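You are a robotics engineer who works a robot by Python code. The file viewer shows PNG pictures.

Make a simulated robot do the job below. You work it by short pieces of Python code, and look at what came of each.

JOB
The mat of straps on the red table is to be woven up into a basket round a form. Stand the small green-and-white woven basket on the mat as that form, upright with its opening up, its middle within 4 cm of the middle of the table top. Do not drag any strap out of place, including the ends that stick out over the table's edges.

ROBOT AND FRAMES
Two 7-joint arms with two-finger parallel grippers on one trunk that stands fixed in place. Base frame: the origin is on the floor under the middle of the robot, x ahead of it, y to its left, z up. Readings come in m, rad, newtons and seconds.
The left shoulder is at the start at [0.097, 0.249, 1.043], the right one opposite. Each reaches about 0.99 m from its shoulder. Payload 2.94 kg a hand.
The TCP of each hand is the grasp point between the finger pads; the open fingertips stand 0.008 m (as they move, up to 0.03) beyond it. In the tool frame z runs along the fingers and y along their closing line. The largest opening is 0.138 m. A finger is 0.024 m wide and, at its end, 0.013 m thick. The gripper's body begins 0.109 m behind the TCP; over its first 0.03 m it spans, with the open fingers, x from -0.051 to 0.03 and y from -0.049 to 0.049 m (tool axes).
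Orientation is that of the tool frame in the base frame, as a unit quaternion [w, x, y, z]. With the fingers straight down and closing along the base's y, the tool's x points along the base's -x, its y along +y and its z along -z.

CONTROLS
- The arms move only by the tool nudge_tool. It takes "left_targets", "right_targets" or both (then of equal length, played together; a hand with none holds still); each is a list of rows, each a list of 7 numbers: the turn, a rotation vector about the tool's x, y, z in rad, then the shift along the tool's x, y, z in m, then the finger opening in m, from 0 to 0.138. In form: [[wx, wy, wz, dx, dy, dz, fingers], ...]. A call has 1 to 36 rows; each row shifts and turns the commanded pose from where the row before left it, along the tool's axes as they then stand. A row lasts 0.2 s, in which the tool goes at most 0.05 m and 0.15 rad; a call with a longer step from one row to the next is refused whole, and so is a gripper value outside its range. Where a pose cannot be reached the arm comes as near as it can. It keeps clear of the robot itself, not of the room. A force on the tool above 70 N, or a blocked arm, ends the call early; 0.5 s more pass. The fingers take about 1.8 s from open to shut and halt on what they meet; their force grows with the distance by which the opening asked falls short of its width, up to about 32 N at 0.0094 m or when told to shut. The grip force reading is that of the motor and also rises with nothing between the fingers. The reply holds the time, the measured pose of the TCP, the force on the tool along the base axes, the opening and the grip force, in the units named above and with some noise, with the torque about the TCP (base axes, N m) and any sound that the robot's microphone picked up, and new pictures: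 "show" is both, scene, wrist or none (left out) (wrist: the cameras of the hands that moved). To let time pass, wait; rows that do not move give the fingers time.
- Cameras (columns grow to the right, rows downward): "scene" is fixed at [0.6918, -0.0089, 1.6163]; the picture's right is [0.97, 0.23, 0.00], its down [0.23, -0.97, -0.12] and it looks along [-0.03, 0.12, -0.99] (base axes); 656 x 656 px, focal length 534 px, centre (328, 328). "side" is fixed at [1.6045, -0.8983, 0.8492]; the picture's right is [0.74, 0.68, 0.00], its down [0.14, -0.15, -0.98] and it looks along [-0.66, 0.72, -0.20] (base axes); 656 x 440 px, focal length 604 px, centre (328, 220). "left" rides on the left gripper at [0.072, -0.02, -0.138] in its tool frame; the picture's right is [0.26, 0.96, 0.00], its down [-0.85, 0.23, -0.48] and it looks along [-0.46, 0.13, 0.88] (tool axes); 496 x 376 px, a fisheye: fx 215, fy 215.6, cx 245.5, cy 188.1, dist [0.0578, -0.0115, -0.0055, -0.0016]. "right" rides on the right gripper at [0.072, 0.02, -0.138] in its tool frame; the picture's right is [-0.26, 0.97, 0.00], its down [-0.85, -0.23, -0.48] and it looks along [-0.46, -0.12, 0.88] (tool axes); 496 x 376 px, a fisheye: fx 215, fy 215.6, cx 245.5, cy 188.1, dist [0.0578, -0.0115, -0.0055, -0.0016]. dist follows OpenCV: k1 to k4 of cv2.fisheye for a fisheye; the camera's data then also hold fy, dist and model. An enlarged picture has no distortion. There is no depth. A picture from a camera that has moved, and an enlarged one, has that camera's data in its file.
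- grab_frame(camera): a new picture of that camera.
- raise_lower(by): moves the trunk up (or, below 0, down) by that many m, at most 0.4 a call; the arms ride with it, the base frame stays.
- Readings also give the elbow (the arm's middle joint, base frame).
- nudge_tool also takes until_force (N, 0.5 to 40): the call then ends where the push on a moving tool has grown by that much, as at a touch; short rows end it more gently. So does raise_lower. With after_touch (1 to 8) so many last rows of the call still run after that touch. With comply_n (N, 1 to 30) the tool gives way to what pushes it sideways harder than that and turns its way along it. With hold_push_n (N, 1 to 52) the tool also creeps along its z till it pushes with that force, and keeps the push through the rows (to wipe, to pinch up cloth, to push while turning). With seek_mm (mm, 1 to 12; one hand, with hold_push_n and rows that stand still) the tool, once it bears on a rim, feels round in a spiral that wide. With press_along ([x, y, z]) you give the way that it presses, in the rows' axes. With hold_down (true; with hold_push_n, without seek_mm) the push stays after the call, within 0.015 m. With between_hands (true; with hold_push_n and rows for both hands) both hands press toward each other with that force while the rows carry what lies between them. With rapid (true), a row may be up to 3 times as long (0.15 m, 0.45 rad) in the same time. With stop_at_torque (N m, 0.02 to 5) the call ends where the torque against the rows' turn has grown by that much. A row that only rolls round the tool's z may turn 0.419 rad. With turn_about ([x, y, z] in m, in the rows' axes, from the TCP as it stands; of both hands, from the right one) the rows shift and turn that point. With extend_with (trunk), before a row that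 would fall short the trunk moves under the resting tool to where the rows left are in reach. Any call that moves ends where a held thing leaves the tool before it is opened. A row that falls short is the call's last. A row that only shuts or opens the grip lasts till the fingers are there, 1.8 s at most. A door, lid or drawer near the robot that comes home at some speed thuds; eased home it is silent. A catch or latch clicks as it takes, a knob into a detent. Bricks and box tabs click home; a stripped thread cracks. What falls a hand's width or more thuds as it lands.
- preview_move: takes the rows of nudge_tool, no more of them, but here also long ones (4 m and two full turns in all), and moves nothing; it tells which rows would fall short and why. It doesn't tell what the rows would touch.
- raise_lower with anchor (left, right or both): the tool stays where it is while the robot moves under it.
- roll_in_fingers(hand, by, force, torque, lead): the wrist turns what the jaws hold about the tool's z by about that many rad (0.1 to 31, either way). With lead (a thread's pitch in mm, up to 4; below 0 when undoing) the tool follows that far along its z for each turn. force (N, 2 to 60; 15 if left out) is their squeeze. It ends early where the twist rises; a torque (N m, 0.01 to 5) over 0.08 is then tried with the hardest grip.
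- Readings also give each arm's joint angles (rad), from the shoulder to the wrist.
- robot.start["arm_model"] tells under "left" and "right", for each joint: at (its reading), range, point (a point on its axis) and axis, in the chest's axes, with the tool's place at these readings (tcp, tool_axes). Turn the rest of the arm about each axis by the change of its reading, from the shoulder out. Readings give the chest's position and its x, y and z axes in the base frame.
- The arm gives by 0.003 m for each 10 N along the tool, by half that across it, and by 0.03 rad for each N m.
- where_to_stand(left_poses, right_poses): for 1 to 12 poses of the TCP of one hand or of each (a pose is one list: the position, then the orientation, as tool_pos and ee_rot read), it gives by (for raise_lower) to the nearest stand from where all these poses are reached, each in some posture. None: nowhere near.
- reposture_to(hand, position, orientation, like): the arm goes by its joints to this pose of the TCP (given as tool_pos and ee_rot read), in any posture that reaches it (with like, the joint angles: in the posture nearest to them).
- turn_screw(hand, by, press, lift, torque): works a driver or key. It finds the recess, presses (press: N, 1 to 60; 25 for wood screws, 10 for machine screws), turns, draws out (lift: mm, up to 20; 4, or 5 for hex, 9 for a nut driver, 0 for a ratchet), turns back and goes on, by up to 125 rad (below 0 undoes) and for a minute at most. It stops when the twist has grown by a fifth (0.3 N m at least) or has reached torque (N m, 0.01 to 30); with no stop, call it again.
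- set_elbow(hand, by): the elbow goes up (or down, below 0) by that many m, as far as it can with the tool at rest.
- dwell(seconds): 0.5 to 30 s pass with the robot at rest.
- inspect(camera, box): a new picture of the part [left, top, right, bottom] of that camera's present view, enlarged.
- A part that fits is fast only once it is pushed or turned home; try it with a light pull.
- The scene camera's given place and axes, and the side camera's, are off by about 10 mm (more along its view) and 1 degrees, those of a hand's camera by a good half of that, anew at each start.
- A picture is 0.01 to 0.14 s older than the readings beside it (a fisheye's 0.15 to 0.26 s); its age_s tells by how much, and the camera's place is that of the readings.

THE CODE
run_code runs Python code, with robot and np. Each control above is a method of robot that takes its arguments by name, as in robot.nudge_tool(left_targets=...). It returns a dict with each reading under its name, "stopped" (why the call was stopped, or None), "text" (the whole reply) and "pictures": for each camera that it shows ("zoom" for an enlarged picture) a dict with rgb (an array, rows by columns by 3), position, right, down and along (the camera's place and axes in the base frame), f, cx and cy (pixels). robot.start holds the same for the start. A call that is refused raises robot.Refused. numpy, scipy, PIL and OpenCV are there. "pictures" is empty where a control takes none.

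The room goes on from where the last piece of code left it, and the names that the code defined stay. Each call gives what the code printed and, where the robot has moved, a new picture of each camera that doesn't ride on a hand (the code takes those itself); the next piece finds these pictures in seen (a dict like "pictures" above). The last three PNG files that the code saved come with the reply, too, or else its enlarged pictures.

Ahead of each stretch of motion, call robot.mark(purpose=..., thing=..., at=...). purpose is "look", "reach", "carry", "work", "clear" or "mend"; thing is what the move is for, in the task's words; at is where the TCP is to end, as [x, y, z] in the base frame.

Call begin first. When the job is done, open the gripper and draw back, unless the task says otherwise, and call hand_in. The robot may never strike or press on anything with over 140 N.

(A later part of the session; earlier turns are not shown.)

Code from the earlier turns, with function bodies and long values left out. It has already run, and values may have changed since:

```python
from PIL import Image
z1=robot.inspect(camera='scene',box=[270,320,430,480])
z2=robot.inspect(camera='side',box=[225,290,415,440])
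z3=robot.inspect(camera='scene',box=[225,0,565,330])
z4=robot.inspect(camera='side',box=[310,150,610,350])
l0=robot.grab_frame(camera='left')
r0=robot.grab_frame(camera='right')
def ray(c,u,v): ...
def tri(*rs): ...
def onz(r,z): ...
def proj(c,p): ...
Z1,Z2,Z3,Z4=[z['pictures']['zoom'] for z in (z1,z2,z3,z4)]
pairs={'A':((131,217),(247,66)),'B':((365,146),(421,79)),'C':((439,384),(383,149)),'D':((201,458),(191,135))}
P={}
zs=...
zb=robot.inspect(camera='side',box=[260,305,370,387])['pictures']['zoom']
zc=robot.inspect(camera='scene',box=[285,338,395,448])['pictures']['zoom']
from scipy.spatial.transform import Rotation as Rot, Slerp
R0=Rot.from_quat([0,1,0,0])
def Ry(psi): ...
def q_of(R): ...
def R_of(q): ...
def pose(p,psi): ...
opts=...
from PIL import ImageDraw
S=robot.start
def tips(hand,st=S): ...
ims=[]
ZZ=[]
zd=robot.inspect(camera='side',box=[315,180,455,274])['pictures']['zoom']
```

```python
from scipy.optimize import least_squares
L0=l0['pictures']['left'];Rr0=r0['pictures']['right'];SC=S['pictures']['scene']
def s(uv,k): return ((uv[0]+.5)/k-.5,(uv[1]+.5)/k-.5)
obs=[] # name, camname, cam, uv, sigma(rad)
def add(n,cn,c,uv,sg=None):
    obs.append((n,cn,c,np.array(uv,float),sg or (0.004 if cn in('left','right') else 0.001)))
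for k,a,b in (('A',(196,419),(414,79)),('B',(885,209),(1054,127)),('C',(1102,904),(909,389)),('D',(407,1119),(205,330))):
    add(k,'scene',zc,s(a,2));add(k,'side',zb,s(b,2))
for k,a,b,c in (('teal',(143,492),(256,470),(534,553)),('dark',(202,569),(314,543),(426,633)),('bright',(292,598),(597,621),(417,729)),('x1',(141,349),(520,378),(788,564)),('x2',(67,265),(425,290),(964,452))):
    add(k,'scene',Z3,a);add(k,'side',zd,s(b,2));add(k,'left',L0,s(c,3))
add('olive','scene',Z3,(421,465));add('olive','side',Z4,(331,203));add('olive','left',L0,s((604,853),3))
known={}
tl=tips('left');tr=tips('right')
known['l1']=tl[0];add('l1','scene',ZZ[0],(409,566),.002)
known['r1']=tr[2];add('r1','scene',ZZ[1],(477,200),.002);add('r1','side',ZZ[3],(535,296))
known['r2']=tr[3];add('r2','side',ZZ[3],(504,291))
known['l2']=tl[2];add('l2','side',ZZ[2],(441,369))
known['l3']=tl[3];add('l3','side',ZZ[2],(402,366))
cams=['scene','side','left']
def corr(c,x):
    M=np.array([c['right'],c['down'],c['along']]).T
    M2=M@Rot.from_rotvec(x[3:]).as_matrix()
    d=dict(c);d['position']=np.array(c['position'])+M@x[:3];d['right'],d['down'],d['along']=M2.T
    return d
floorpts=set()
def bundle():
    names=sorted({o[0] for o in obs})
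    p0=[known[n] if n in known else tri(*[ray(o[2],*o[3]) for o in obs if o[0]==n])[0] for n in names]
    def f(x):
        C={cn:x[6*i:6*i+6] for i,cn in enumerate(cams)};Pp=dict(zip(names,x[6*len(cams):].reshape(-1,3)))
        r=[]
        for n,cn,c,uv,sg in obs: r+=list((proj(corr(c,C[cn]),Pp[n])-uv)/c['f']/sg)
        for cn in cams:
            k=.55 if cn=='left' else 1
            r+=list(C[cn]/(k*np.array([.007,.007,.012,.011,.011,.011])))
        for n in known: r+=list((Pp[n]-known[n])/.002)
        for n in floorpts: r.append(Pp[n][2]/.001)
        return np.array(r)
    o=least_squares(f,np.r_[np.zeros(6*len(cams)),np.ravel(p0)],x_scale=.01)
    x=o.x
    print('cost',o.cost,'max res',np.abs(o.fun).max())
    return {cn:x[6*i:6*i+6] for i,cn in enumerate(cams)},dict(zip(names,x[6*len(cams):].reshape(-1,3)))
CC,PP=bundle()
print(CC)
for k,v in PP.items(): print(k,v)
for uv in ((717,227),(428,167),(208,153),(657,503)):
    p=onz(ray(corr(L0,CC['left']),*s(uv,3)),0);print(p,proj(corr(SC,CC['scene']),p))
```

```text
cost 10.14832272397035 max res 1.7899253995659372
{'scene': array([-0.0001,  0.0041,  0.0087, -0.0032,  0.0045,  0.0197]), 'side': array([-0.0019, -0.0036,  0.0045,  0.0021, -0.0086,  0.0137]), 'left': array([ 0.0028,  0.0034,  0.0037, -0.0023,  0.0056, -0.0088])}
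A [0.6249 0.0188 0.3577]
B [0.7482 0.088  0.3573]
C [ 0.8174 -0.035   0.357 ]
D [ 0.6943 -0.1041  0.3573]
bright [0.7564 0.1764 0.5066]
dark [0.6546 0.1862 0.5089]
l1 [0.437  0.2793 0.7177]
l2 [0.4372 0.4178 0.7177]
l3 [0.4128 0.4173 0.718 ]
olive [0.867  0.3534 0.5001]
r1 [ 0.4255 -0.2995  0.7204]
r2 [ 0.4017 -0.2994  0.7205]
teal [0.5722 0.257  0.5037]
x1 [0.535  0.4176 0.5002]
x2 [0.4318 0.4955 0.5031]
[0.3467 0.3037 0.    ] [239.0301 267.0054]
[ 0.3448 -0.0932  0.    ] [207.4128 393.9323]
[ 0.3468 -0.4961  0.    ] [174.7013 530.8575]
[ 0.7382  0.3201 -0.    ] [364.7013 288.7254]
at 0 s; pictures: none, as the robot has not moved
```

```python
# table outline from the enlarged corner pictures
zt=0.492
def W(c,uv,z=zt): return onz(ray(corr(c,CC['scene']),*uv),z)
left_e=[W(zs[3],(187,220)),W(zs[3],(83,645)),W(zs[0],(152,2)),W(zs[0],(76,320))]
right_e=[W(zs[2],(536,305)),W(zs[2],(474,650)),W(zs[1],(501,2)),W(zs[1],(420,445))]
far_e=[W(zs[3],(285,152)),W(zs[3],(650,229)),W(zs[2],(130,148)),W(zs[2],(480,222))]
near_e=[W(zs[0],(140,415)),W(zs[0],(640,520)),W(zs[1],(5,440)),W(zs[1],(310,502))]
for n,e in (('left',left_e),('right',right_e),('far',far_e),('near',near_e)): print(n,np.array(e)[:,:2].round(4).tolist())
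def rows_for(p0,R0_,way,g):
    rows=[];p=np.array(p0,float);R=R0_
    for (p1,R1),gi in zip(way,g):
        rows.append([float(v) for v in np.r_[(R.inv()*R1).as_rotvec(),R.inv().apply(np.array(p1)-p),gi]])
        p=np.array(p1,float);R=R1
    return rows
def ease(n,a=.25):
    t=(np.arange(n)+.5)/n;v=np.minimum(1,np.minimum(t,1-t)/a);return np.cumsum(v)/v.sum()
def line(p0,Ra,p1,Rb,n):
    sl=Slerp([0,1],Rot.concatenate([Ra,Rb]));p0=np.array(p0,float);p1=np.array(p1,float)
    return [(p0+(p1-p0)*u,sl(min(u,1))) for u in ease(n)]
p0=np.array(S['left_tool_pos']);Ra=R_of(S['left_ee_rot'])
for tgt in ((.655,-.04,.72),(.63,-.03,.72),(.60,-.02,.72),(.58,0,.72)):
    way=line(p0,Ra,tgt,Ry(-60.6),14)
    rows=rows_for(p0,Ra,way,np.linspace(.138,.06,15)[1:])
    r=robot.preview_move(left_targets=rows);print(tgt,r)
```

```text
left [[0.4112, 0.7401], [0.4117, 0.5661], [0.4108, 0.4891], [0.4119, 0.3648]]
right [[1.0349, 0.7442], [1.0349, 0.6058], [1.0353, 0.5325], [1.0348, 0.3627]]
far [[0.4412, 0.7751], [0.5827, 0.7742], [0.8755, 0.7734], [1.0089, 0.7724]]
near [[0.4429, 0.3349], [0.6283, 0.3355], [0.8888, 0.3325], [0.9999, 0.3336]]
(0.655, -0.04, 0.72) {'stopped': None, 'text': 'every row is in reach', 'every row is in reach': '', 'pictures': {}}
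(0.63, -0.03, 0.72) {'stopped': None, 'text': 'every row is in reach', 'every row is in reach': '', 'pictures': {}}
(0.6, -0.02, 0.72) {'stopped': None, 'text': 'every row is in reach', 'every row is in reach': '', 'pictures': {}}
(0.58, 0, 0.72) {'stopped': None, 'text': 'every row is in reach', 'every row is in reach': '', 'pictures': {}}
at 0 s; pictures: scene, side
```

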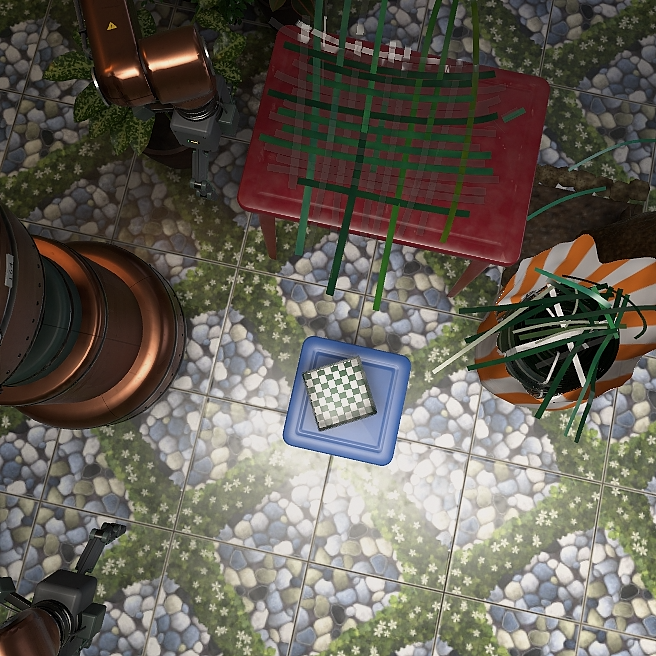

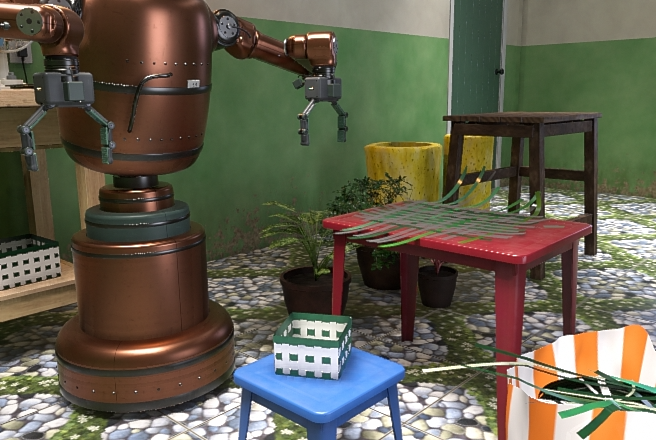

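```python
TC=np.array([.723,.554])
G=(PP['A']+PP['D'])/2
tgt=np.array([G[0],G[1],.69])
way=line(p0,Ra,tgt,Ry(-60.6),14)
rows=rows_for(p0,Ra,way,np.linspace(.138,.05,15)[1:])
pv=robot.preview_move(left_targets=rows);print(pv['text'])
assert 'every row is in reach' in pv['text']
robot.mark(purpose='reach',thing='small green-and-white woven basket',at=[float(G[0]),float(G[1]),.49])
r=robot.nudge_tool(left_targets=rows);print(r['text'])
assert not r['stopped']
r=robot.raise_lower(by=-.2);print(r['text'])
L1=robot.grab_frame(camera='left')['pictures']['left']
Image.fromarray(L1['rgb']).resize((1488,1128),Image.LANCZOS).save('c.png')
```

```text
every row is in reach
time: 3.4
left_tool_pos: [0.6592, -0.0422, 0.6928]
left_ee_rot: [-0.003, 0.504, 0.864, -0.001]
left_contact_force: [-0.5, 0.4, 0.4]
left_wrist_torque: [0.03, -0.01, 0.01]
left_gripper_width: 0.0499
left_grasp_force: 0.2
left_joint angles: [1.386, 0.379, -1.094, 1.45, 1.213, -1.656, 0.218]
left_elbow: [0.468, 0.2614, 0.9368]
right_tool_pos: [0.4141, -0.3684, 0.7282]
right_ee_rot: [-0.001, 0.0, 1.0, 0.0]
right_contact_force: [1.0, 0.5, -0.1]
right_wrist_torque: [0.01, 0.03, 0.05]
right_gripper_width: 0.1382
right_grasp_force: 0.0
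right_joint angles: [0.372, 1.525, -0.302, 2.147, -1.689, 1.477, -2.44]
right_elbow: [0.1718, -0.6162, 1.0208]
left joints allow a turn about the tool's z of: [3.142, -2.967]
trunk travel left (down, up): [-0.218, 0.516]
chest position: [0.0712, -0.0001, 1.0482]
chest axes: [[0.9804, 0.0001, -0.197], [0.0, 1.0, 0.0003], [0.197, -0.0003, 0.9804]]
time: 6.5
left_tool_pos: [0.6614, -0.0415, 0.4902]
left_ee_rot: [-0.002, 0.503, 0.864, -0.002]
left_contact_force: [0.5, -0.2, -0.1]
left_wrist_torque: [0.04, 0.03, 0.02]
left_gripper_width: 0.0499
left_grasp_force: 0.1
left_joint angles: [1.398, 0.407, -0.89, 1.798, 1.026, -1.925, 0.374]
left_elbow: [0.5199, 0.2733, 0.6441]
right_tool_pos: [0.4133, -0.3681, 0.5292]
right_ee_rot: [-0.002, 0.0, 1.0, -0.001]
right_contact_force: [0.6, -1.0, -0.5]
right_wrist_torque: [-0.03, 0.0, 0.01]
right_gripper_width: 0.1382
right_grasp_force: 0.2
right_joint angles: [0.419, 2.215, -0.513, 2.396, -1.492, 0.754, -2.375]
right_elbow: [0.2643, -0.5549, 1.0383]
trunk travel left (down, up): [-0.018, 0.716]
chest position: [0.1616, -0.0007, 0.8471]
chest axes: [[0.894, 0.0001, -0.4481], [0.0001, 1.0, 0.0003], [0.4481, -0.0004, 0.894]]
at 6 s; pictures: scene, side, c.png
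```

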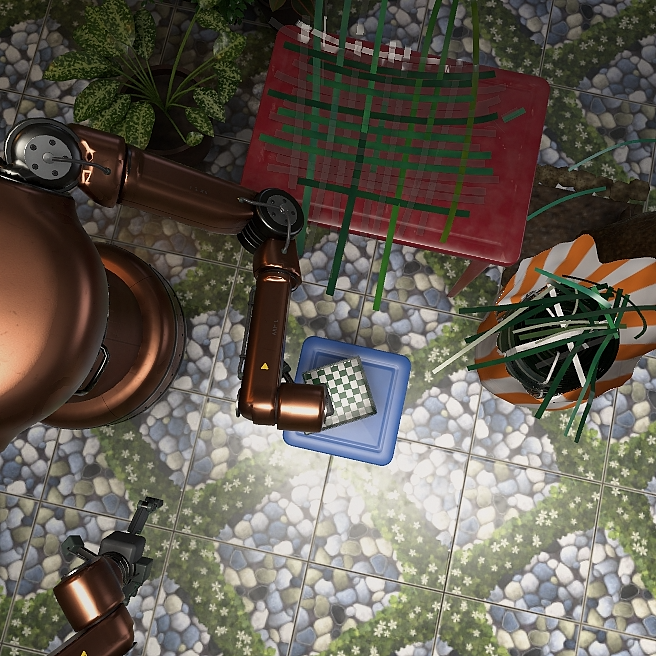

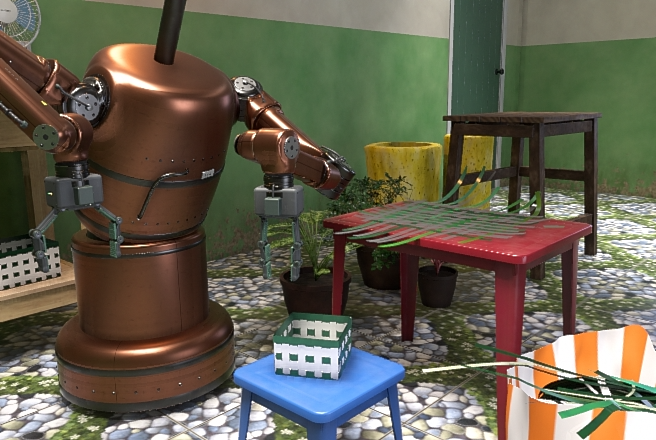

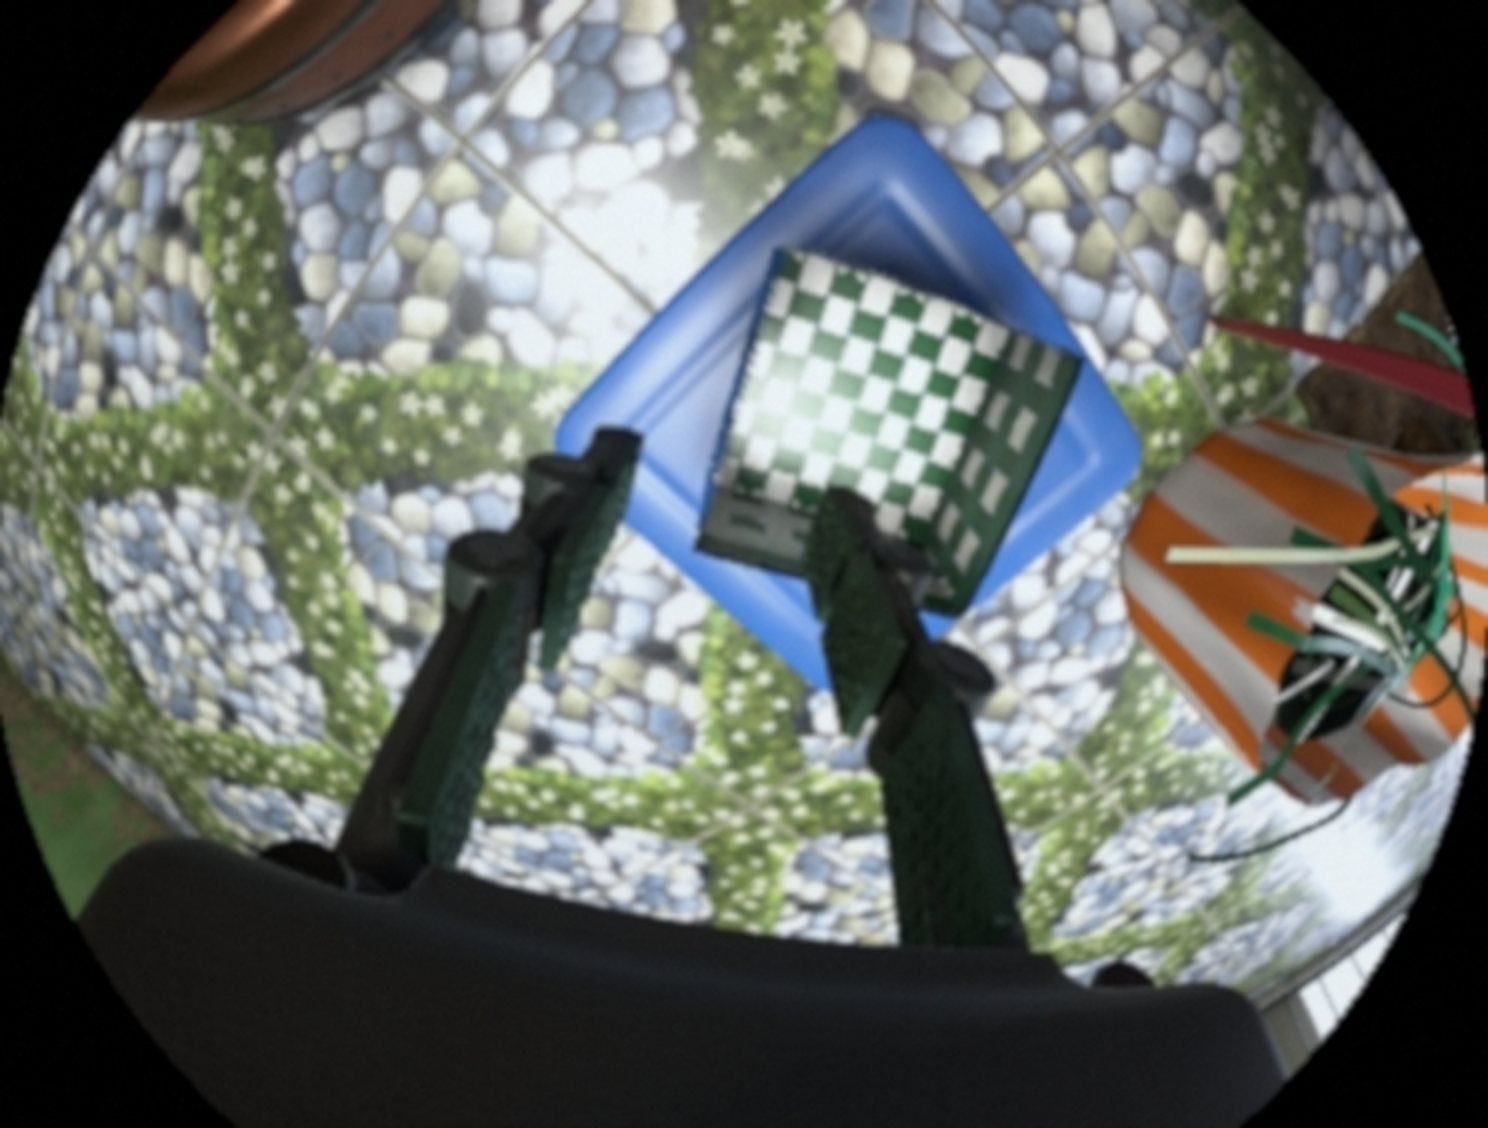

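```python
st=r
for k,uv in (('A',(775,248)),('B',(1083,355)),('C',(962,616)),('D',(695,550))): add(k,'left',L1,s(uv,3))
add('f1','left',L1,s((463,148),3));add('f1','left',L0,s((428,167),3));floorpts.add('f1')
CC,PP=bundle();print(CC)
for k in 'ABCD': print(k,PP[k])
print(PP['x1'],PP['teal'])
AM=S['arm_model']['left']
def fk(q,st):
    Rc=np.array(st['chest axes']).T;pc=np.array(st['chest position'])
    R=np.eye(3);t=np.zeros(3);pts=[]
    for i in range(7):
        p=np.array(AM['point'][i]);a=np.array(AM['axis'][i])
        pts.append(R@p+t)
        Ri=Rot.from_rotvec(a/np.linalg.norm(a)*(q[i]-AM['at'][i])).as_matrix()
        t=t+R@(p-Ri@p);R=R@Ri
    tcp=R@np.array(AM['tcp'])+t;Rt=R@np.array(AM['tool_axes']).T
    return Rc@tcp+pc,Rot.from_matrix(Rc@Rt),np.array(pts)@Rc.T+pc
q=np.array(st['left_joint angles'])
a,b,c=fk(q,st);print(a,q_of(b));print(c)
lo,hi=np.array(AM['range']).T
def ik(p,R,q0,st,ez=None):
    def f(q):
        a,b,c=fk(q,st)
        return np.r_[(a-p)*100,(b*R.inv()).as_rotvec()*30,(q-q0)*.05,[] if ez is None else [(c[3,2]-ez)*5]]
    o=least_squares(f,np.clip(q0,lo+1e-3,hi-1e-3),bounds=(lo,hi));a,b,c=fk(o.x,st)
    return o.x,np.linalg.norm(a-p),c
for name,p,psi in (('now',st['left_tool_pos'],-60.6),('grasp',(.66,-.043,.335),-60.6),('lift',(.66,-.043,.66),-60.6),('place-90',(.653,.554,.565),-90),('place0',(.723,.484,.565),0)):
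    print(name)
    for ez in (None,.65,.7,.75,.8,.85,.9,.95):
        qq,e,c=ik(np.array(p),Ry(psi),q,st,ez);print('  ',ez,qq.round(2),round(e,4),c[3].round(3),c[4].round(3),c[5].round(3))
```

```text
cost 15.721350682211547 max res 1.7465230422474727
{'scene': array([ 0.    ,  0.0041,  0.0096, -0.0041,  0.0044,  0.0188]), 'side': array([-0.0019, -0.0046,  0.0064,  0.0019, -0.009 ,  0.0129]), 'left': array([ 0.0037,  0.0045,  0.0028, -0.0004, -0.0007, -0.0106])}
A [0.6253 0.0166 0.3593]
B [0.7481 0.0876 0.3586]
C [ 0.8174 -0.0352  0.3582]
D [ 0.6952 -0.1046  0.3588]
[0.5353 0.4157 0.5013] [0.5726 0.2555 0.5049]
[ 0.6598 -0.0427  0.4903] [-0.002006429104496656, 0.5035035503858559, 0.8639885912091778, -0.0019655155727128244]
[[ 0.1793  0.1743  0.8384]
 [ 0.2062  0.2429  0.8443]
 [ 0.298   0.26    0.7818]
 [ 0.5224  0.2709  0.6431]
 [ 0.5648  0.1664  0.666 ]
 [ 0.6612 -0.0424  0.7473]
 [ 0.6609 -0.0424  0.6923]]
now
   None [ 1.4   0.41 -0.89  1.8   1.02 -1.92  0.37] 0.0 [0.523 0.272 0.644] [0.565 0.167 0.666] [ 0.661 -0.042  0.747]
   0.65 [ 1.41  0.43 -0.91  1.8   1.04 -1.9   0.38] 0.0 [0.526 0.276 0.65 ] [0.568 0.17  0.671] [ 0.661 -0.042  0.747]
   0.7 [ 1.54  0.53 -1.08  1.82  1.19 -1.74  0.46] 0.0 [0.549 0.296 0.7  ] [0.584 0.186 0.707] [ 0.661 -0.042  0.747]
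   0.75 [ 1.68  0.6  -1.25  1.83  1.3  -1.59  0.51] 0.0 [0.566 0.304 0.75 ] [0.596 0.193 0.743] [ 0.661 -0.042  0.747]
   0.8 [ 1.82  0.64 -1.41  1.84  1.4  -1.43  0.55] 0.0 [0.576 0.303 0.799] [0.604 0.193 0.779] [ 0.661 -0.042  0.747]
   0.85 [ 1.96  0.65 -1.59  1.84  1.5  -1.28  0.57] 0.0 [0.582 0.293 0.849] [0.608 0.187 0.815] [ 0.661 -0.042  0.747]
   0.9 [ 2.12  0.64 -1.77  1.84  1.6  -1.11  0.57] 0.0 [0.582 0.274 0.899] [0.608 0.173 0.851] [ 0.661 -0.042  0.747]
   0.95 [ 2.28  0.58 -1.97  1.83  1.73 -0.93  0.55] 0.0 [0.575 0.243 0.949] [0.603 0.15  0.887] [ 0.661 -0.042  0.747]
grasp
   None [ 1.27  0.36 -1.07  1.57  0.84 -1.62  0.26] 0.0 [0.486 0.269 0.595] [0.537 0.167 0.58 ] [ 0.66  -0.043  0.592]
   0.65 [ 1.43  0.46 -1.31  1.59  1.03 -1.45  0.39] 0.0 [0.525 0.284 0.65 ] [0.566 0.18  0.62 ] [ 0.66  -0.043  0.592]
   0.7 [ 1.59  0.5  -1.51  1.61  1.16 -1.29  0.47] 0.0 [0.551 0.281 0.699] [0.585 0.18  0.657] [ 0.66  -0.043  0.592]
   0.75 [ 1.74  0.51 -1.71  1.62  1.29 -1.12  0.53] 0.0 [0.57  0.267 0.749] [0.599 0.17  0.693] [ 0.66  -0.043  0.592]
   0.8 [ 1.9   0.47 -1.92  1.62  1.41 -0.94  0.58] 0.0 [0.582 0.24  0.799] [0.607 0.151 0.73 ] [ 0.66  -0.043  0.592]
   0.85 [ 2.07  0.39 -2.14  1.62  1.57 -0.73  0.6 ] 0.0 [0.583 0.196 0.848] [0.609 0.12  0.766] [ 0.66  -0.043  0.592]
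   0.9 [ 2.26  0.21 -2.41  1.6   1.89 -0.47  0.52] 0.0 [0.565 0.122 0.896] [0.595 0.063 0.802] [ 0.66  -0.043  0.592]
   0.95 [ 2.36  0.04 -2.56  1.55  2.36 -0.33  0.22] 0.0001 [0.537 0.06  0.911] [0.575 0.012 0.814] [ 0.66  -0.043  0.592]
lift
   None [ 1.74  0.53 -0.84  1.86  1.44 -2.01  0.55] 0.0 [0.576 0.276 0.775] [0.603 0.172 0.818] [ 0.66  -0.043  0.917]
   0.65 [ 1.73  0.53 -0.84  1.86  1.44 -2.01  0.55] 0.0003 [0.576 0.276 0.774] [0.603 0.173 0.817] [ 0.66  -0.043  0.917]
   0.7 [ 1.73  0.53 -0.84  1.86  1.44 -2.01  0.55] 0.0002 [0.576 0.276 0.774] [0.603 0.172 0.817] [ 0.66  -0.043  0.917]
   0.75 [ 1.74  0.53 -0.84  1.86  1.44 -2.01  0.55] 0.0001 [0.576 0.276 0.774] [0.603 0.172 0.818] [ 0.66  -0.043  0.917]
   0.8 [ 1.79  0.58 -0.92  1.86  1.5  -1.92  0.56] 0.0 [0.579 0.286 0.8  ] [0.605 0.18  0.836] [ 0.66  -0.043  0.917]
   0.85 [ 1.92  0.66 -1.08  1.87  1.6  -1.76  0.57] 0.0 [0.581 0.301 0.85 ] [0.607 0.191 0.872] [ 0.66  -0.043  0.917]
   0.9 [ 2.05  0.72 -1.25  1.87  1.7  -1.61  0.55] 0.0 [0.578 0.306 0.899] [0.604 0.194 0.908] [ 0.66  -0.043  0.917]
   0.95 [ 2.2   0.75 -1.43  1.87  1.79 -1.46  0.53] 0.0 [0.569 0.303 0.949] [0.598 0.191 0.944] [ 0.66  -0.043  0.917]
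place-90
   None [ 0.67  1.23  0.11  1.79  1.26 -1.92 -1.21] 0.0 [0.313 0.581 0.712] [0.424 0.571 0.741] [0.653 0.554 0.822]
   0.65 [ 0.69  1.14  0.16  1.78  1.18 -2.01 -1.24] 0.0001 [0.321 0.567 0.687] [0.43  0.561 0.722] [0.653 0.554 0.822]
   0.7 [ 0.68  1.19  0.13  1.79  1.22 -1.96 -1.22] 0.0 [0.316 0.575 0.7  ] [0.426 0.566 0.732] [0.653 0.554 0.822]
   0.75 [ 0.65  1.35  0.02  1.79  1.36 -1.8  -1.17] 0.0 [0.304 0.595 0.75 ] [0.417 0.582 0.769] [0.653 0.554 0.822]
   0.8 [ 0.66  1.5  -0.12  1.79  1.48 -1.64 -1.15] 0.0 [0.298 0.606 0.8  ] [0.412 0.59  0.805] [0.653 0.554 0.822]
   0.85 [ 0.74  1.64 -0.32  1.8   1.59 -1.49 -1.15] 0.0 [0.299 0.607 0.85 ] [0.413 0.591 0.842] [0.653 0.554 0.822]
   0.9 [ 1.09  1.76 -0.8   1.82  1.7  -1.33 -1.16] 0.0 [0.306 0.601 0.9  ] [0.418 0.586 0.878] [0.653 0.554 0.822]
   0.95 [ 2.05  1.79 -1.88  1.83  1.76 -1.19 -1.18] 0.0 [0.318 0.588 0.946] [0.427 0.577 0.91 ] [0.653 0.554 0.822]
place0
   None [ 0.96  1.09 -0.1   1.68  1.15 -1.99  0.44] 0.0 [0.392 0.534 0.694] [0.501 0.515 0.727] [0.723 0.484 0.822]
   0.65 [ 0.96  1.07 -0.08  1.68  1.13 -2.01  0.43] 0.0001 [0.394 0.53  0.688] [0.502 0.512 0.722] [0.723 0.484 0.822]
   0.7 [ 0.96  1.11 -0.13  1.68  1.17 -1.97  0.45] 0.0 [0.39  0.538 0.7  ] [0.499 0.518 0.731] [0.723 0.484 0.822]
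   0.75 [ 1.    1.27 -0.31  1.7   1.34 -1.8   0.5 ] 0.0 [0.38  0.563 0.75 ] [0.491 0.537 0.768] [0.723 0.484 0.822]
   0.8 [ 1.1   1.41 -0.54  1.71  1.47 -1.64  0.53] 0.0 [0.376 0.575 0.8  ] [0.488 0.546 0.805] [0.723 0.484 0.822]
   0.85 [ 1.31  1.52 -0.87  1.72  1.58 -1.49  0.54] 0.0 [0.377 0.577 0.85 ] [0.488 0.548 0.841] [0.723 0.484 0.822]
   0.9 [ 1.66  1.59 -1.34  1.73  1.69 -1.34  0.53] 0.0 [0.383 0.57  0.899] [0.493 0.543 0.877] [0.723 0.484 0.822]
   0.95 [ 2.11  1.57 -1.91  1.72  1.8  -1.18  0.5 ] 0.0 [0.394 0.554 0.948] [0.501 0.53  0.912] [0.723 0.484 0.822]
at 6 s; pictures: none, as the robot has not moved
```

```python
BC_=np.mean([PP[k] for k in 'ABCD'],axis=0)
nrm=(PP['B']+PP['C']-PP['A']-PP['D']);nrm[2]=0;nrm/=np.linalg.norm(nrm)
psi=np.degrees(np.arctan2(nrm[1],nrm[0]))-90
G=(PP['A']+PP['D'])/2+nrm*.002;G[2]=.340
print(BC_,psi,G)
robot.mark(purpose='reach',thing='small green-and-white woven basket',at=G.tolist())
r=robot.set_elbow(hand='left',by=.17);print(r['text'])
assert r['left_elbow'][2]>.77
p0=np.array(r['left_tool_pos']);Ra=R_of(r['left_ee_rot'])
rows=rows_for(p0,Ra,line(p0,Ra,G,Ry(psi),8),[.05]*8)
pv=robot.preview_move(left_targets=rows);print(pv['text'])
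assert 'every row is in reach' in pv['text']
r=robot.nudge_tool(left_targets=rows,show='wrist');print(r['text'])
L2=r['pictures']['left']
Image.fromarray(L2['rgb']).resize((1488,1128),Image.LANCZOS).save('c.png')
ze=robot.inspect(camera='side',box=[220,250,420,384])['pictures']['zoom']
Image.fromarray(ze['rgb']).save('b.png')
```

```text
[ 0.7215 -0.0089  0.3587] -60.18873046359141 [ 0.662 -0.043  0.34 ]
time: 7.9
left_tool_pos: [0.6586, -0.0423, 0.4909]
left_ee_rot: [0.0, 0.504, 0.864, 0.002]
left_contact_force: [0.5, 0.3, 0.2]
left_wrist_torque: [-0.02, 0.02, -0.02]
left_gripper_width: 0.0499
left_grasp_force: 0.1
left_joint angles: [1.819, 0.635, -1.419, 1.843, 1.398, -1.435, 0.56]
left_elbow: [0.579, 0.3046, 0.7997]
right_tool_pos: [0.4136, -0.368, 0.5287]
right_ee_rot: [-0.001, 0.0, 1.0, -0.002]
right_contact_force: [0.3, 0.2, -0.1]
right_wrist_torque: [-0.02, 0.01, 0.0]
right_gripper_width: 0.1382
right_grasp_force: 0.1
right_joint angles: [0.415, 2.213, -0.51, 2.396, -1.492, 0.757, -2.375]
right_elbow: [0.2659, -0.5575, 1.0364]
trunk travel left (down, up): [-0.018, 0.716]
chest position: [0.1617, -0.0006, 0.8468]
chest axes: [[0.8938, 0.0002, -0.4484], [-0.0001, 1.0, 0.0002], [0.4484, -0.0002, 0.8938]]
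every row is in reach
time: 9.9
left_tool_pos: [0.6634, -0.0433, 0.3379]
left_ee_rot: [0.0, 0.504, 0.864, -0.003]
left_contact_force: [-0.1, 0.0, 0.2]
left_wrist_torque: [0.01, 0.01, 0.02]
left_gripper_width: 0.0499
left_grasp_force: 0.0
left_joint angles: [1.637, 0.51, -1.56, 1.611, 1.206, -1.244, 0.483]
left_elbow: [0.5571, 0.2819, 0.7156]
right_tool_pos: [0.4135, -0.3681, 0.5289]
right_ee_rot: [-0.001, 0.0, 1.0, -0.002]
right_contact_force: [-0.3, -0.7, 0.1]
right_wrist_torque: [0.0, 0.0, 0.0]
right_gripper_width: 0.1382
right_grasp_force: 0.0
right_joint angles: [0.414, 2.211, -0.508, 2.395, -1.494, 0.759, -2.374]
right_elbow: [0.2659, -0.5575, 1.0364]
left joints allow a turn about the tool's z of: [3.491, -3.491]
trunk travel left (down, up): [-0.018, 0.716]
chest position: [0.1613, -0.0006, 0.8474]
chest axes: [[0.8943, 0.0002, -0.4476], [0.0, 1.0, 0.0003], [0.4476, -0.0003, 0.8943]]
at 10 s; pictures: scene, side, c.png, b.png
```

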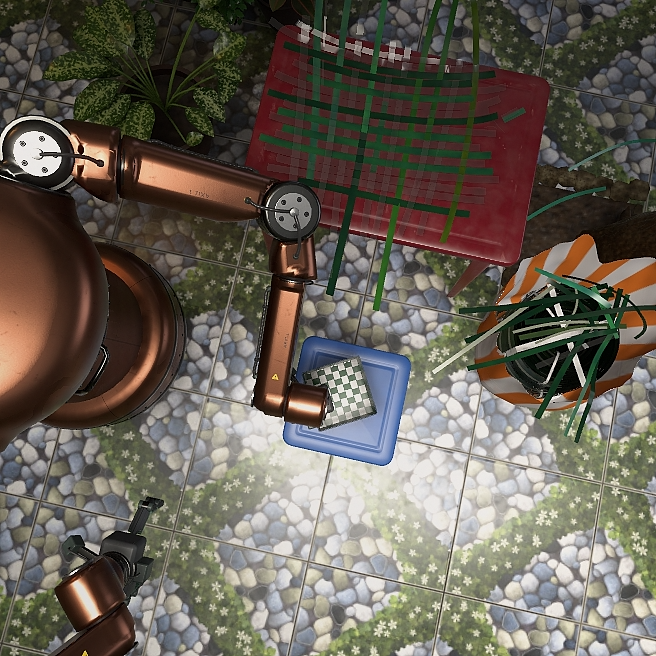

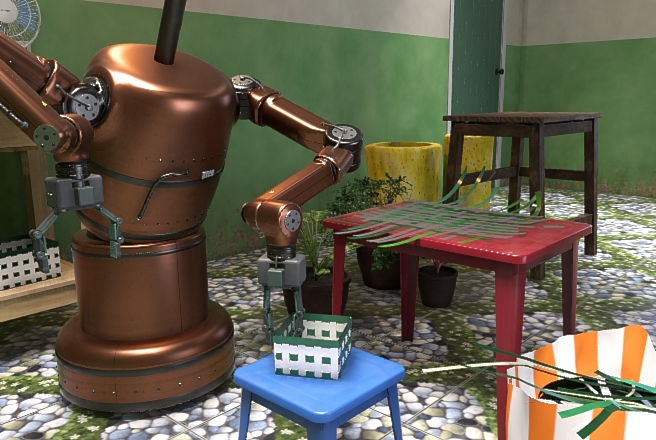

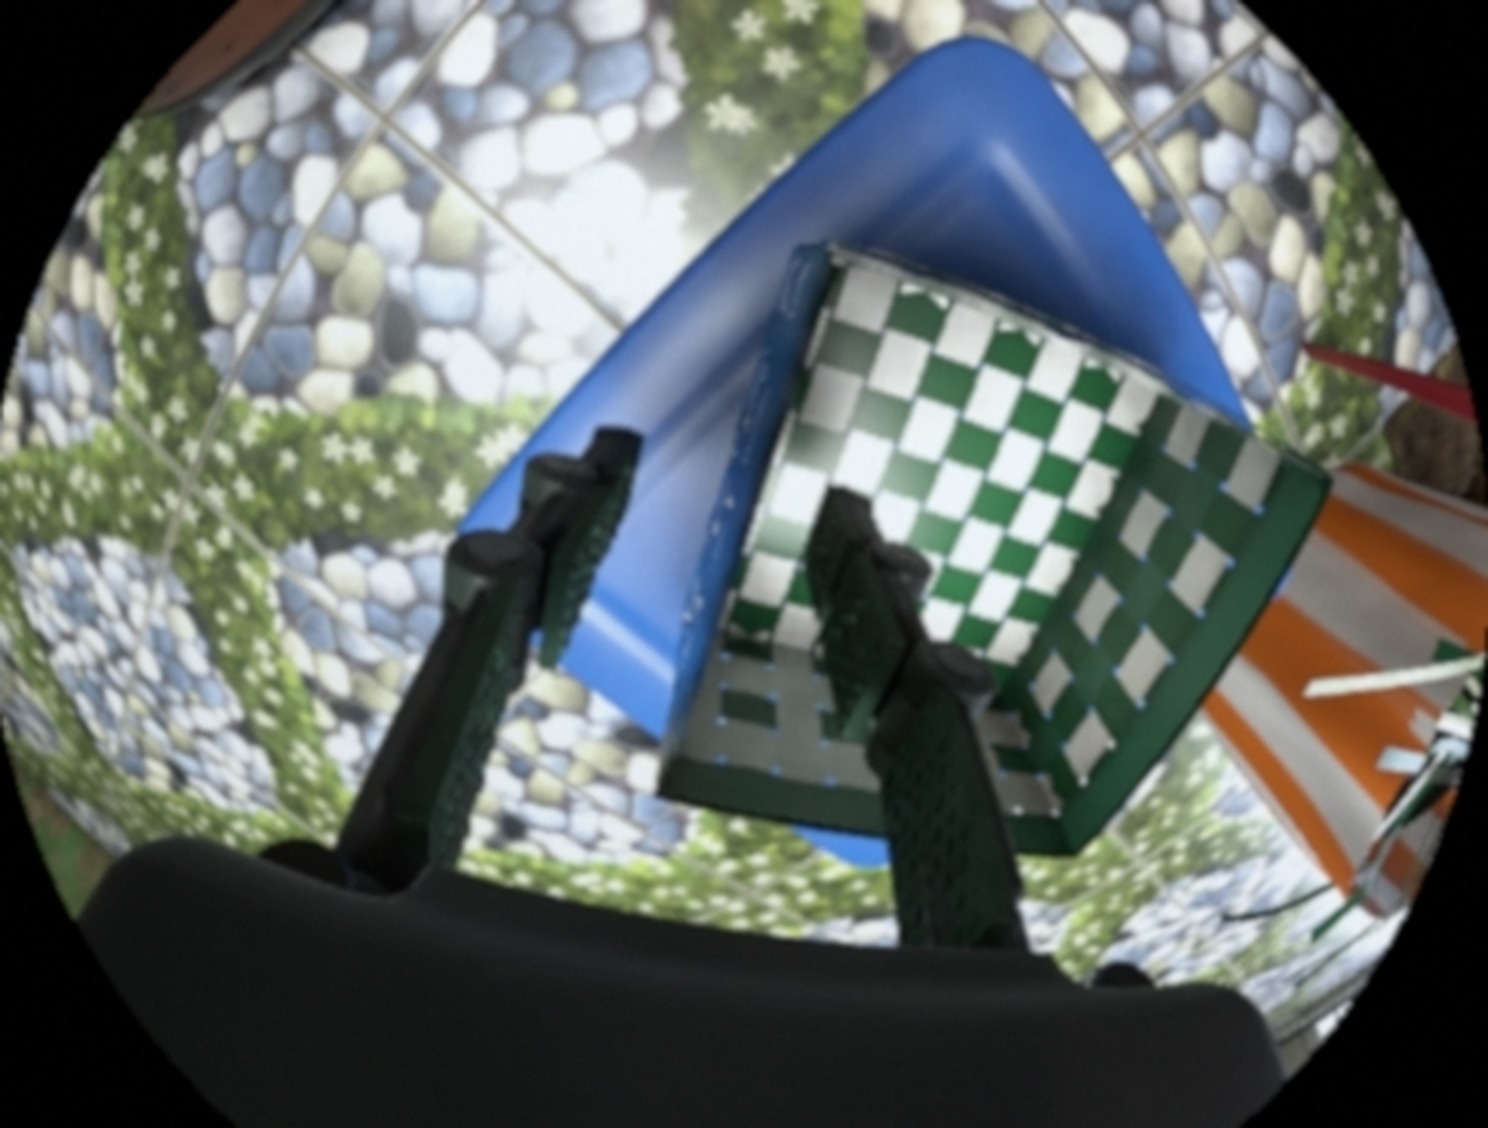

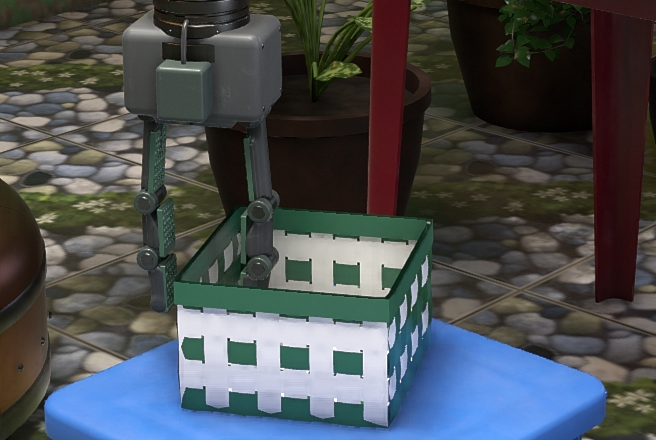

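```python
r=robot.nudge_tool(left_targets=[[0,0,0,0,0,0,0]],show='wrist')
def brief(r): print(r['stopped'],{k:r[k] for k in r if k.startswith('left_') or 'sound' in k or k=='time'})
print(r['text'])
rg=r
L3=r['pictures']['left']
Image.fromarray(L3['rgb']).resize((1488,1128),Image.LANCZOS).save('c.png')
ze=robot.inspect(camera='side',box=[220,250,420,384])['pictures']['zoom']
Image.fromarray(ze['rgb']).save('b.png')
```

```text
time: 11.5
left_tool_pos: [0.6629, -0.0436, 0.3374]
left_ee_rot: [0.001, 0.504, 0.864, -0.002]
left_contact_force: [0.3, -0.4, 0.1]
left_mean force: [-0.27, 0.02, -0.16]
left_wrist_torque: [0.0, -0.03, -0.03]
left_gripper_width: 0.0037
left_grasp_force: 29.8
left_joint angles: [1.635, 0.508, -1.56, 1.611, 1.204, -1.246, 0.485]
left_elbow: [0.5553, 0.2804, 0.7166]
right_tool_pos: [0.4134, -0.3681, 0.5288]
right_ee_rot: [-0.001, 0.0, 1.0, -0.001]
right_contact_force: [0.2, -0.1, -0.1]
right_mean force: [-0.24, 0.04, 0.07]
right_wrist_torque: [-0.02, 0.02, -0.01]
right_gripper_width: 0.1382
right_grasp_force: 0.0
right_joint angles: [0.414, 2.21, -0.508, 2.395, -1.494, 0.759, -2.374]
right_elbow: [0.2659, -0.5575, 1.0364]
left joints allow a turn about the tool's z of: [3.491, -3.491]
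trunk travel left (down, up): [-0.018, 0.716]
chest position: [0.1613, -0.0006, 0.8473]
chest axes: [[0.8942, 0.0001, -0.4476], [0.0, 1.0, 0.0003], [0.4476, -0.0003, 0.8942]]
at 12 s; pictures: scene, side, c.png, b.png
```

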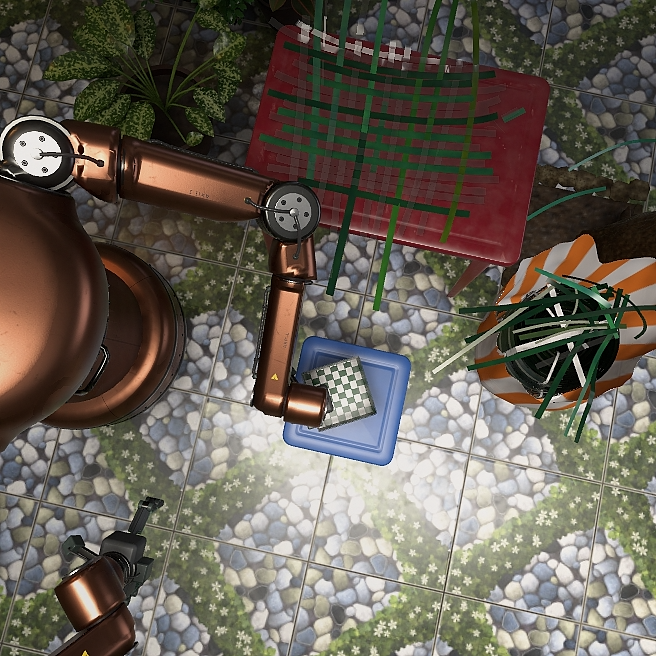

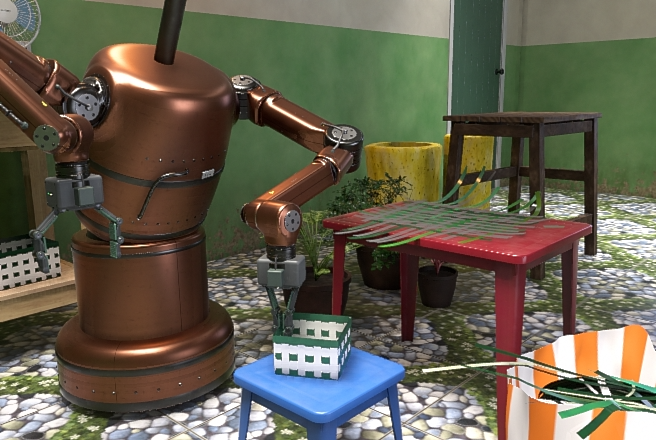

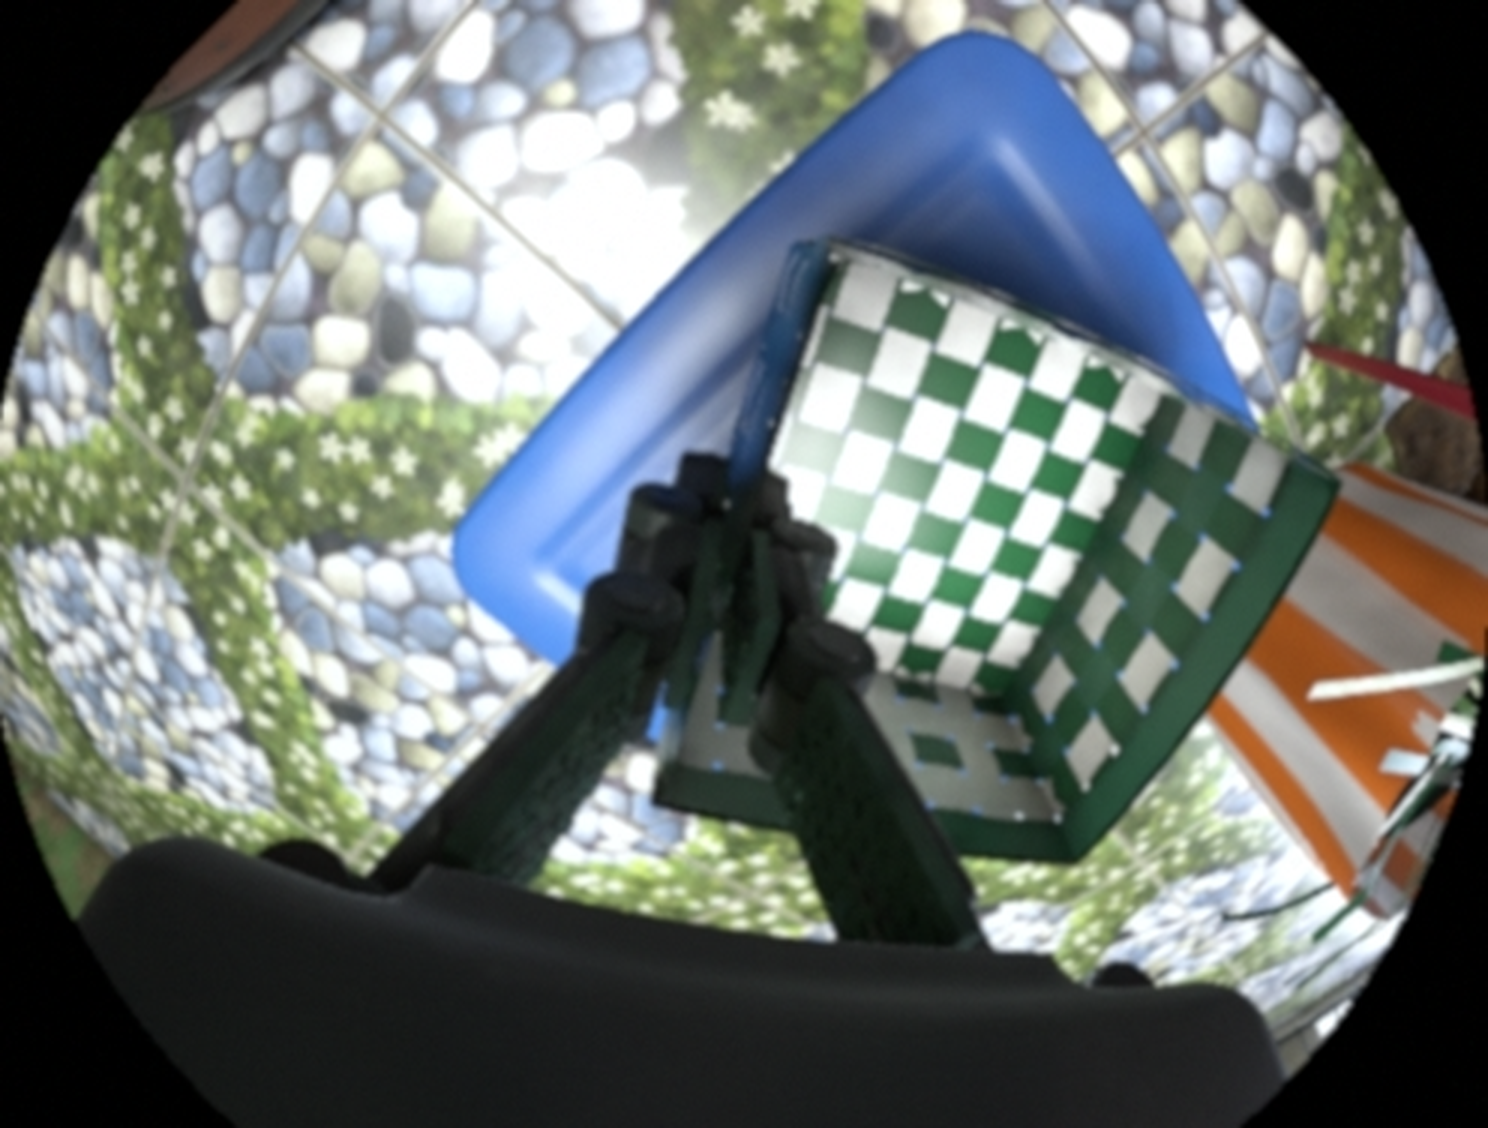

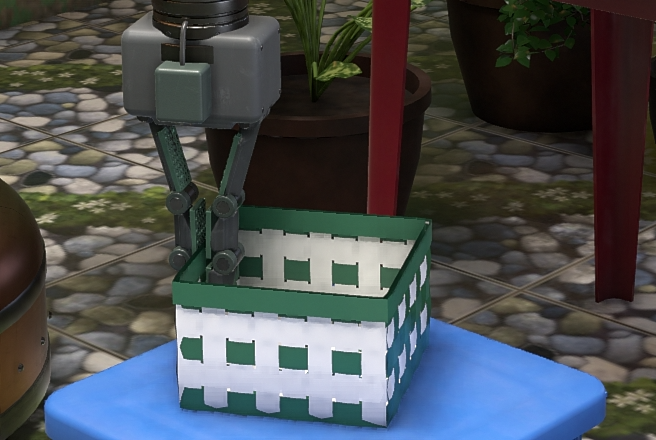

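```python
p0=np.array(rg['left_tool_pos']);Ra=R_of(rg['left_ee_rot'])
off=Ra.inv().apply(np.r_[BC_[:2]-p0[:2],0])
Rb=Ry(-90)
T=np.r_[TC-Rb.apply(off)[:2],.625];print(off,T)
def bez(a,b,c,n=60):
    t=np.linspace(0,1,n)[:,None];return (1-t)**2*a+2*t*(1-t)*b+t*t*c
H=.69;u=np.r_[T[:2]-p0[:2],0];u/=np.linalg.norm(u)
a=np.r_[p0[:2],.56];b=np.r_[p0[:2],H];c=b+u*.14;e=np.r_[T[:2],H];d=e-u*.15
path=np.vstack([p0,bez(a,b,c),bez(d,e,T)])
sL=np.r_[0,np.cumsum(np.linalg.norm(np.diff(path,axis=0),axis=1))]
n=30;ss=ease(n,.18)*sL[-1]
pts=np.array([np.interp(ss,sL,path[:,i]) for i in range(3)]).T
sl=Slerp([0,1],Rot.concatenate([Ra,Rb]))
w=np.clip((ss-.06)/(sL[-1]-.15),0,1);w=w*w*(3-2*w)
way=[(p,sl(x)) for p,x in zip(pts,w)]
rows=rows_for(p0,Ra,way,[0]*n)
print(max(np.linalg.norm(x[3:6]) for x in rows))
pv=robot.preview_move(left_targets=rows);print(pv['text'])
assert 'every row is in reach' in pv['text']
robot.mark(purpose='carry',thing='small green-and-white woven basket',at=[float(T[0]),float(T[1]),.568])
r=robot.nudge_tool(left_targets=rows,show='wrist');print(r['text'])
L4=r['pictures']['left']
Image.fromarray(L4['rgb']).resize((1488,1128),Image.LANCZOS).save('c.png')
zf=robot.inspect(camera='side',box=[380,130,540,237])['pictures']['zoom']
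Image.fromarray(zf['rgb']).resize((1312,880),Image.LANCZOS).save('b.png')
zg=robot.inspect(camera='scene',box=[225,0,565,330])['pictures']['zoom']
Image.fromarray(zg['rgb']).resize((1312,1312),Image.LANCZOS).save('a.png')
```

```text
[ 0.0014  0.0681 -0.0002] [0.6549 0.5526 0.625 ]
0.0376797387323482
every row is in reach
time: 18.1
left_tool_pos: [0.6533, 0.5528, 0.6254]
left_ee_rot: [-0.003, 0.705, 0.709, -0.002]
left_contact_force: [0.0, -0.9, -0.9]
left_wrist_torque: [-0.01, 0.05, 0.01]
left_gripper_width: 0.0037
left_grasp_force: 29.3
left_joint angles: [1.525, 1.829, -1.141, 1.826, 1.785, -1.412, -1.169]
left_elbow: [0.3045, 0.5956, 0.9318]
right_tool_pos: [0.4135, -0.3679, 0.529]
right_ee_rot: [-0.001, 0.0, 1.0, -0.002]
right_contact_force: [-0.5, 0.3, 0.4]
right_wrist_torque: [0.01, 0.01, 0.0]
right_gripper_width: 0.1382
right_grasp_force: 0.0
right_joint angles: [0.419, 2.218, -0.513, 2.398, -1.489, 0.754, -2.377]
right_elbow: [0.2682, -0.5553, 1.0393]
left joints allow a turn about the tool's z of: [1.745, -4.189]
trunk travel left (down, up): [-0.018, 0.716]
chest position: [0.1625, 0.0018, 0.8454]
chest axes: [[0.8935, 0.0, -0.4491], [0.0, 1.0, -0.0001], [0.4491, 0.0001, 0.8935]]
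at 18 s; pictures: scene, side, c.png, b.png, a.png
```

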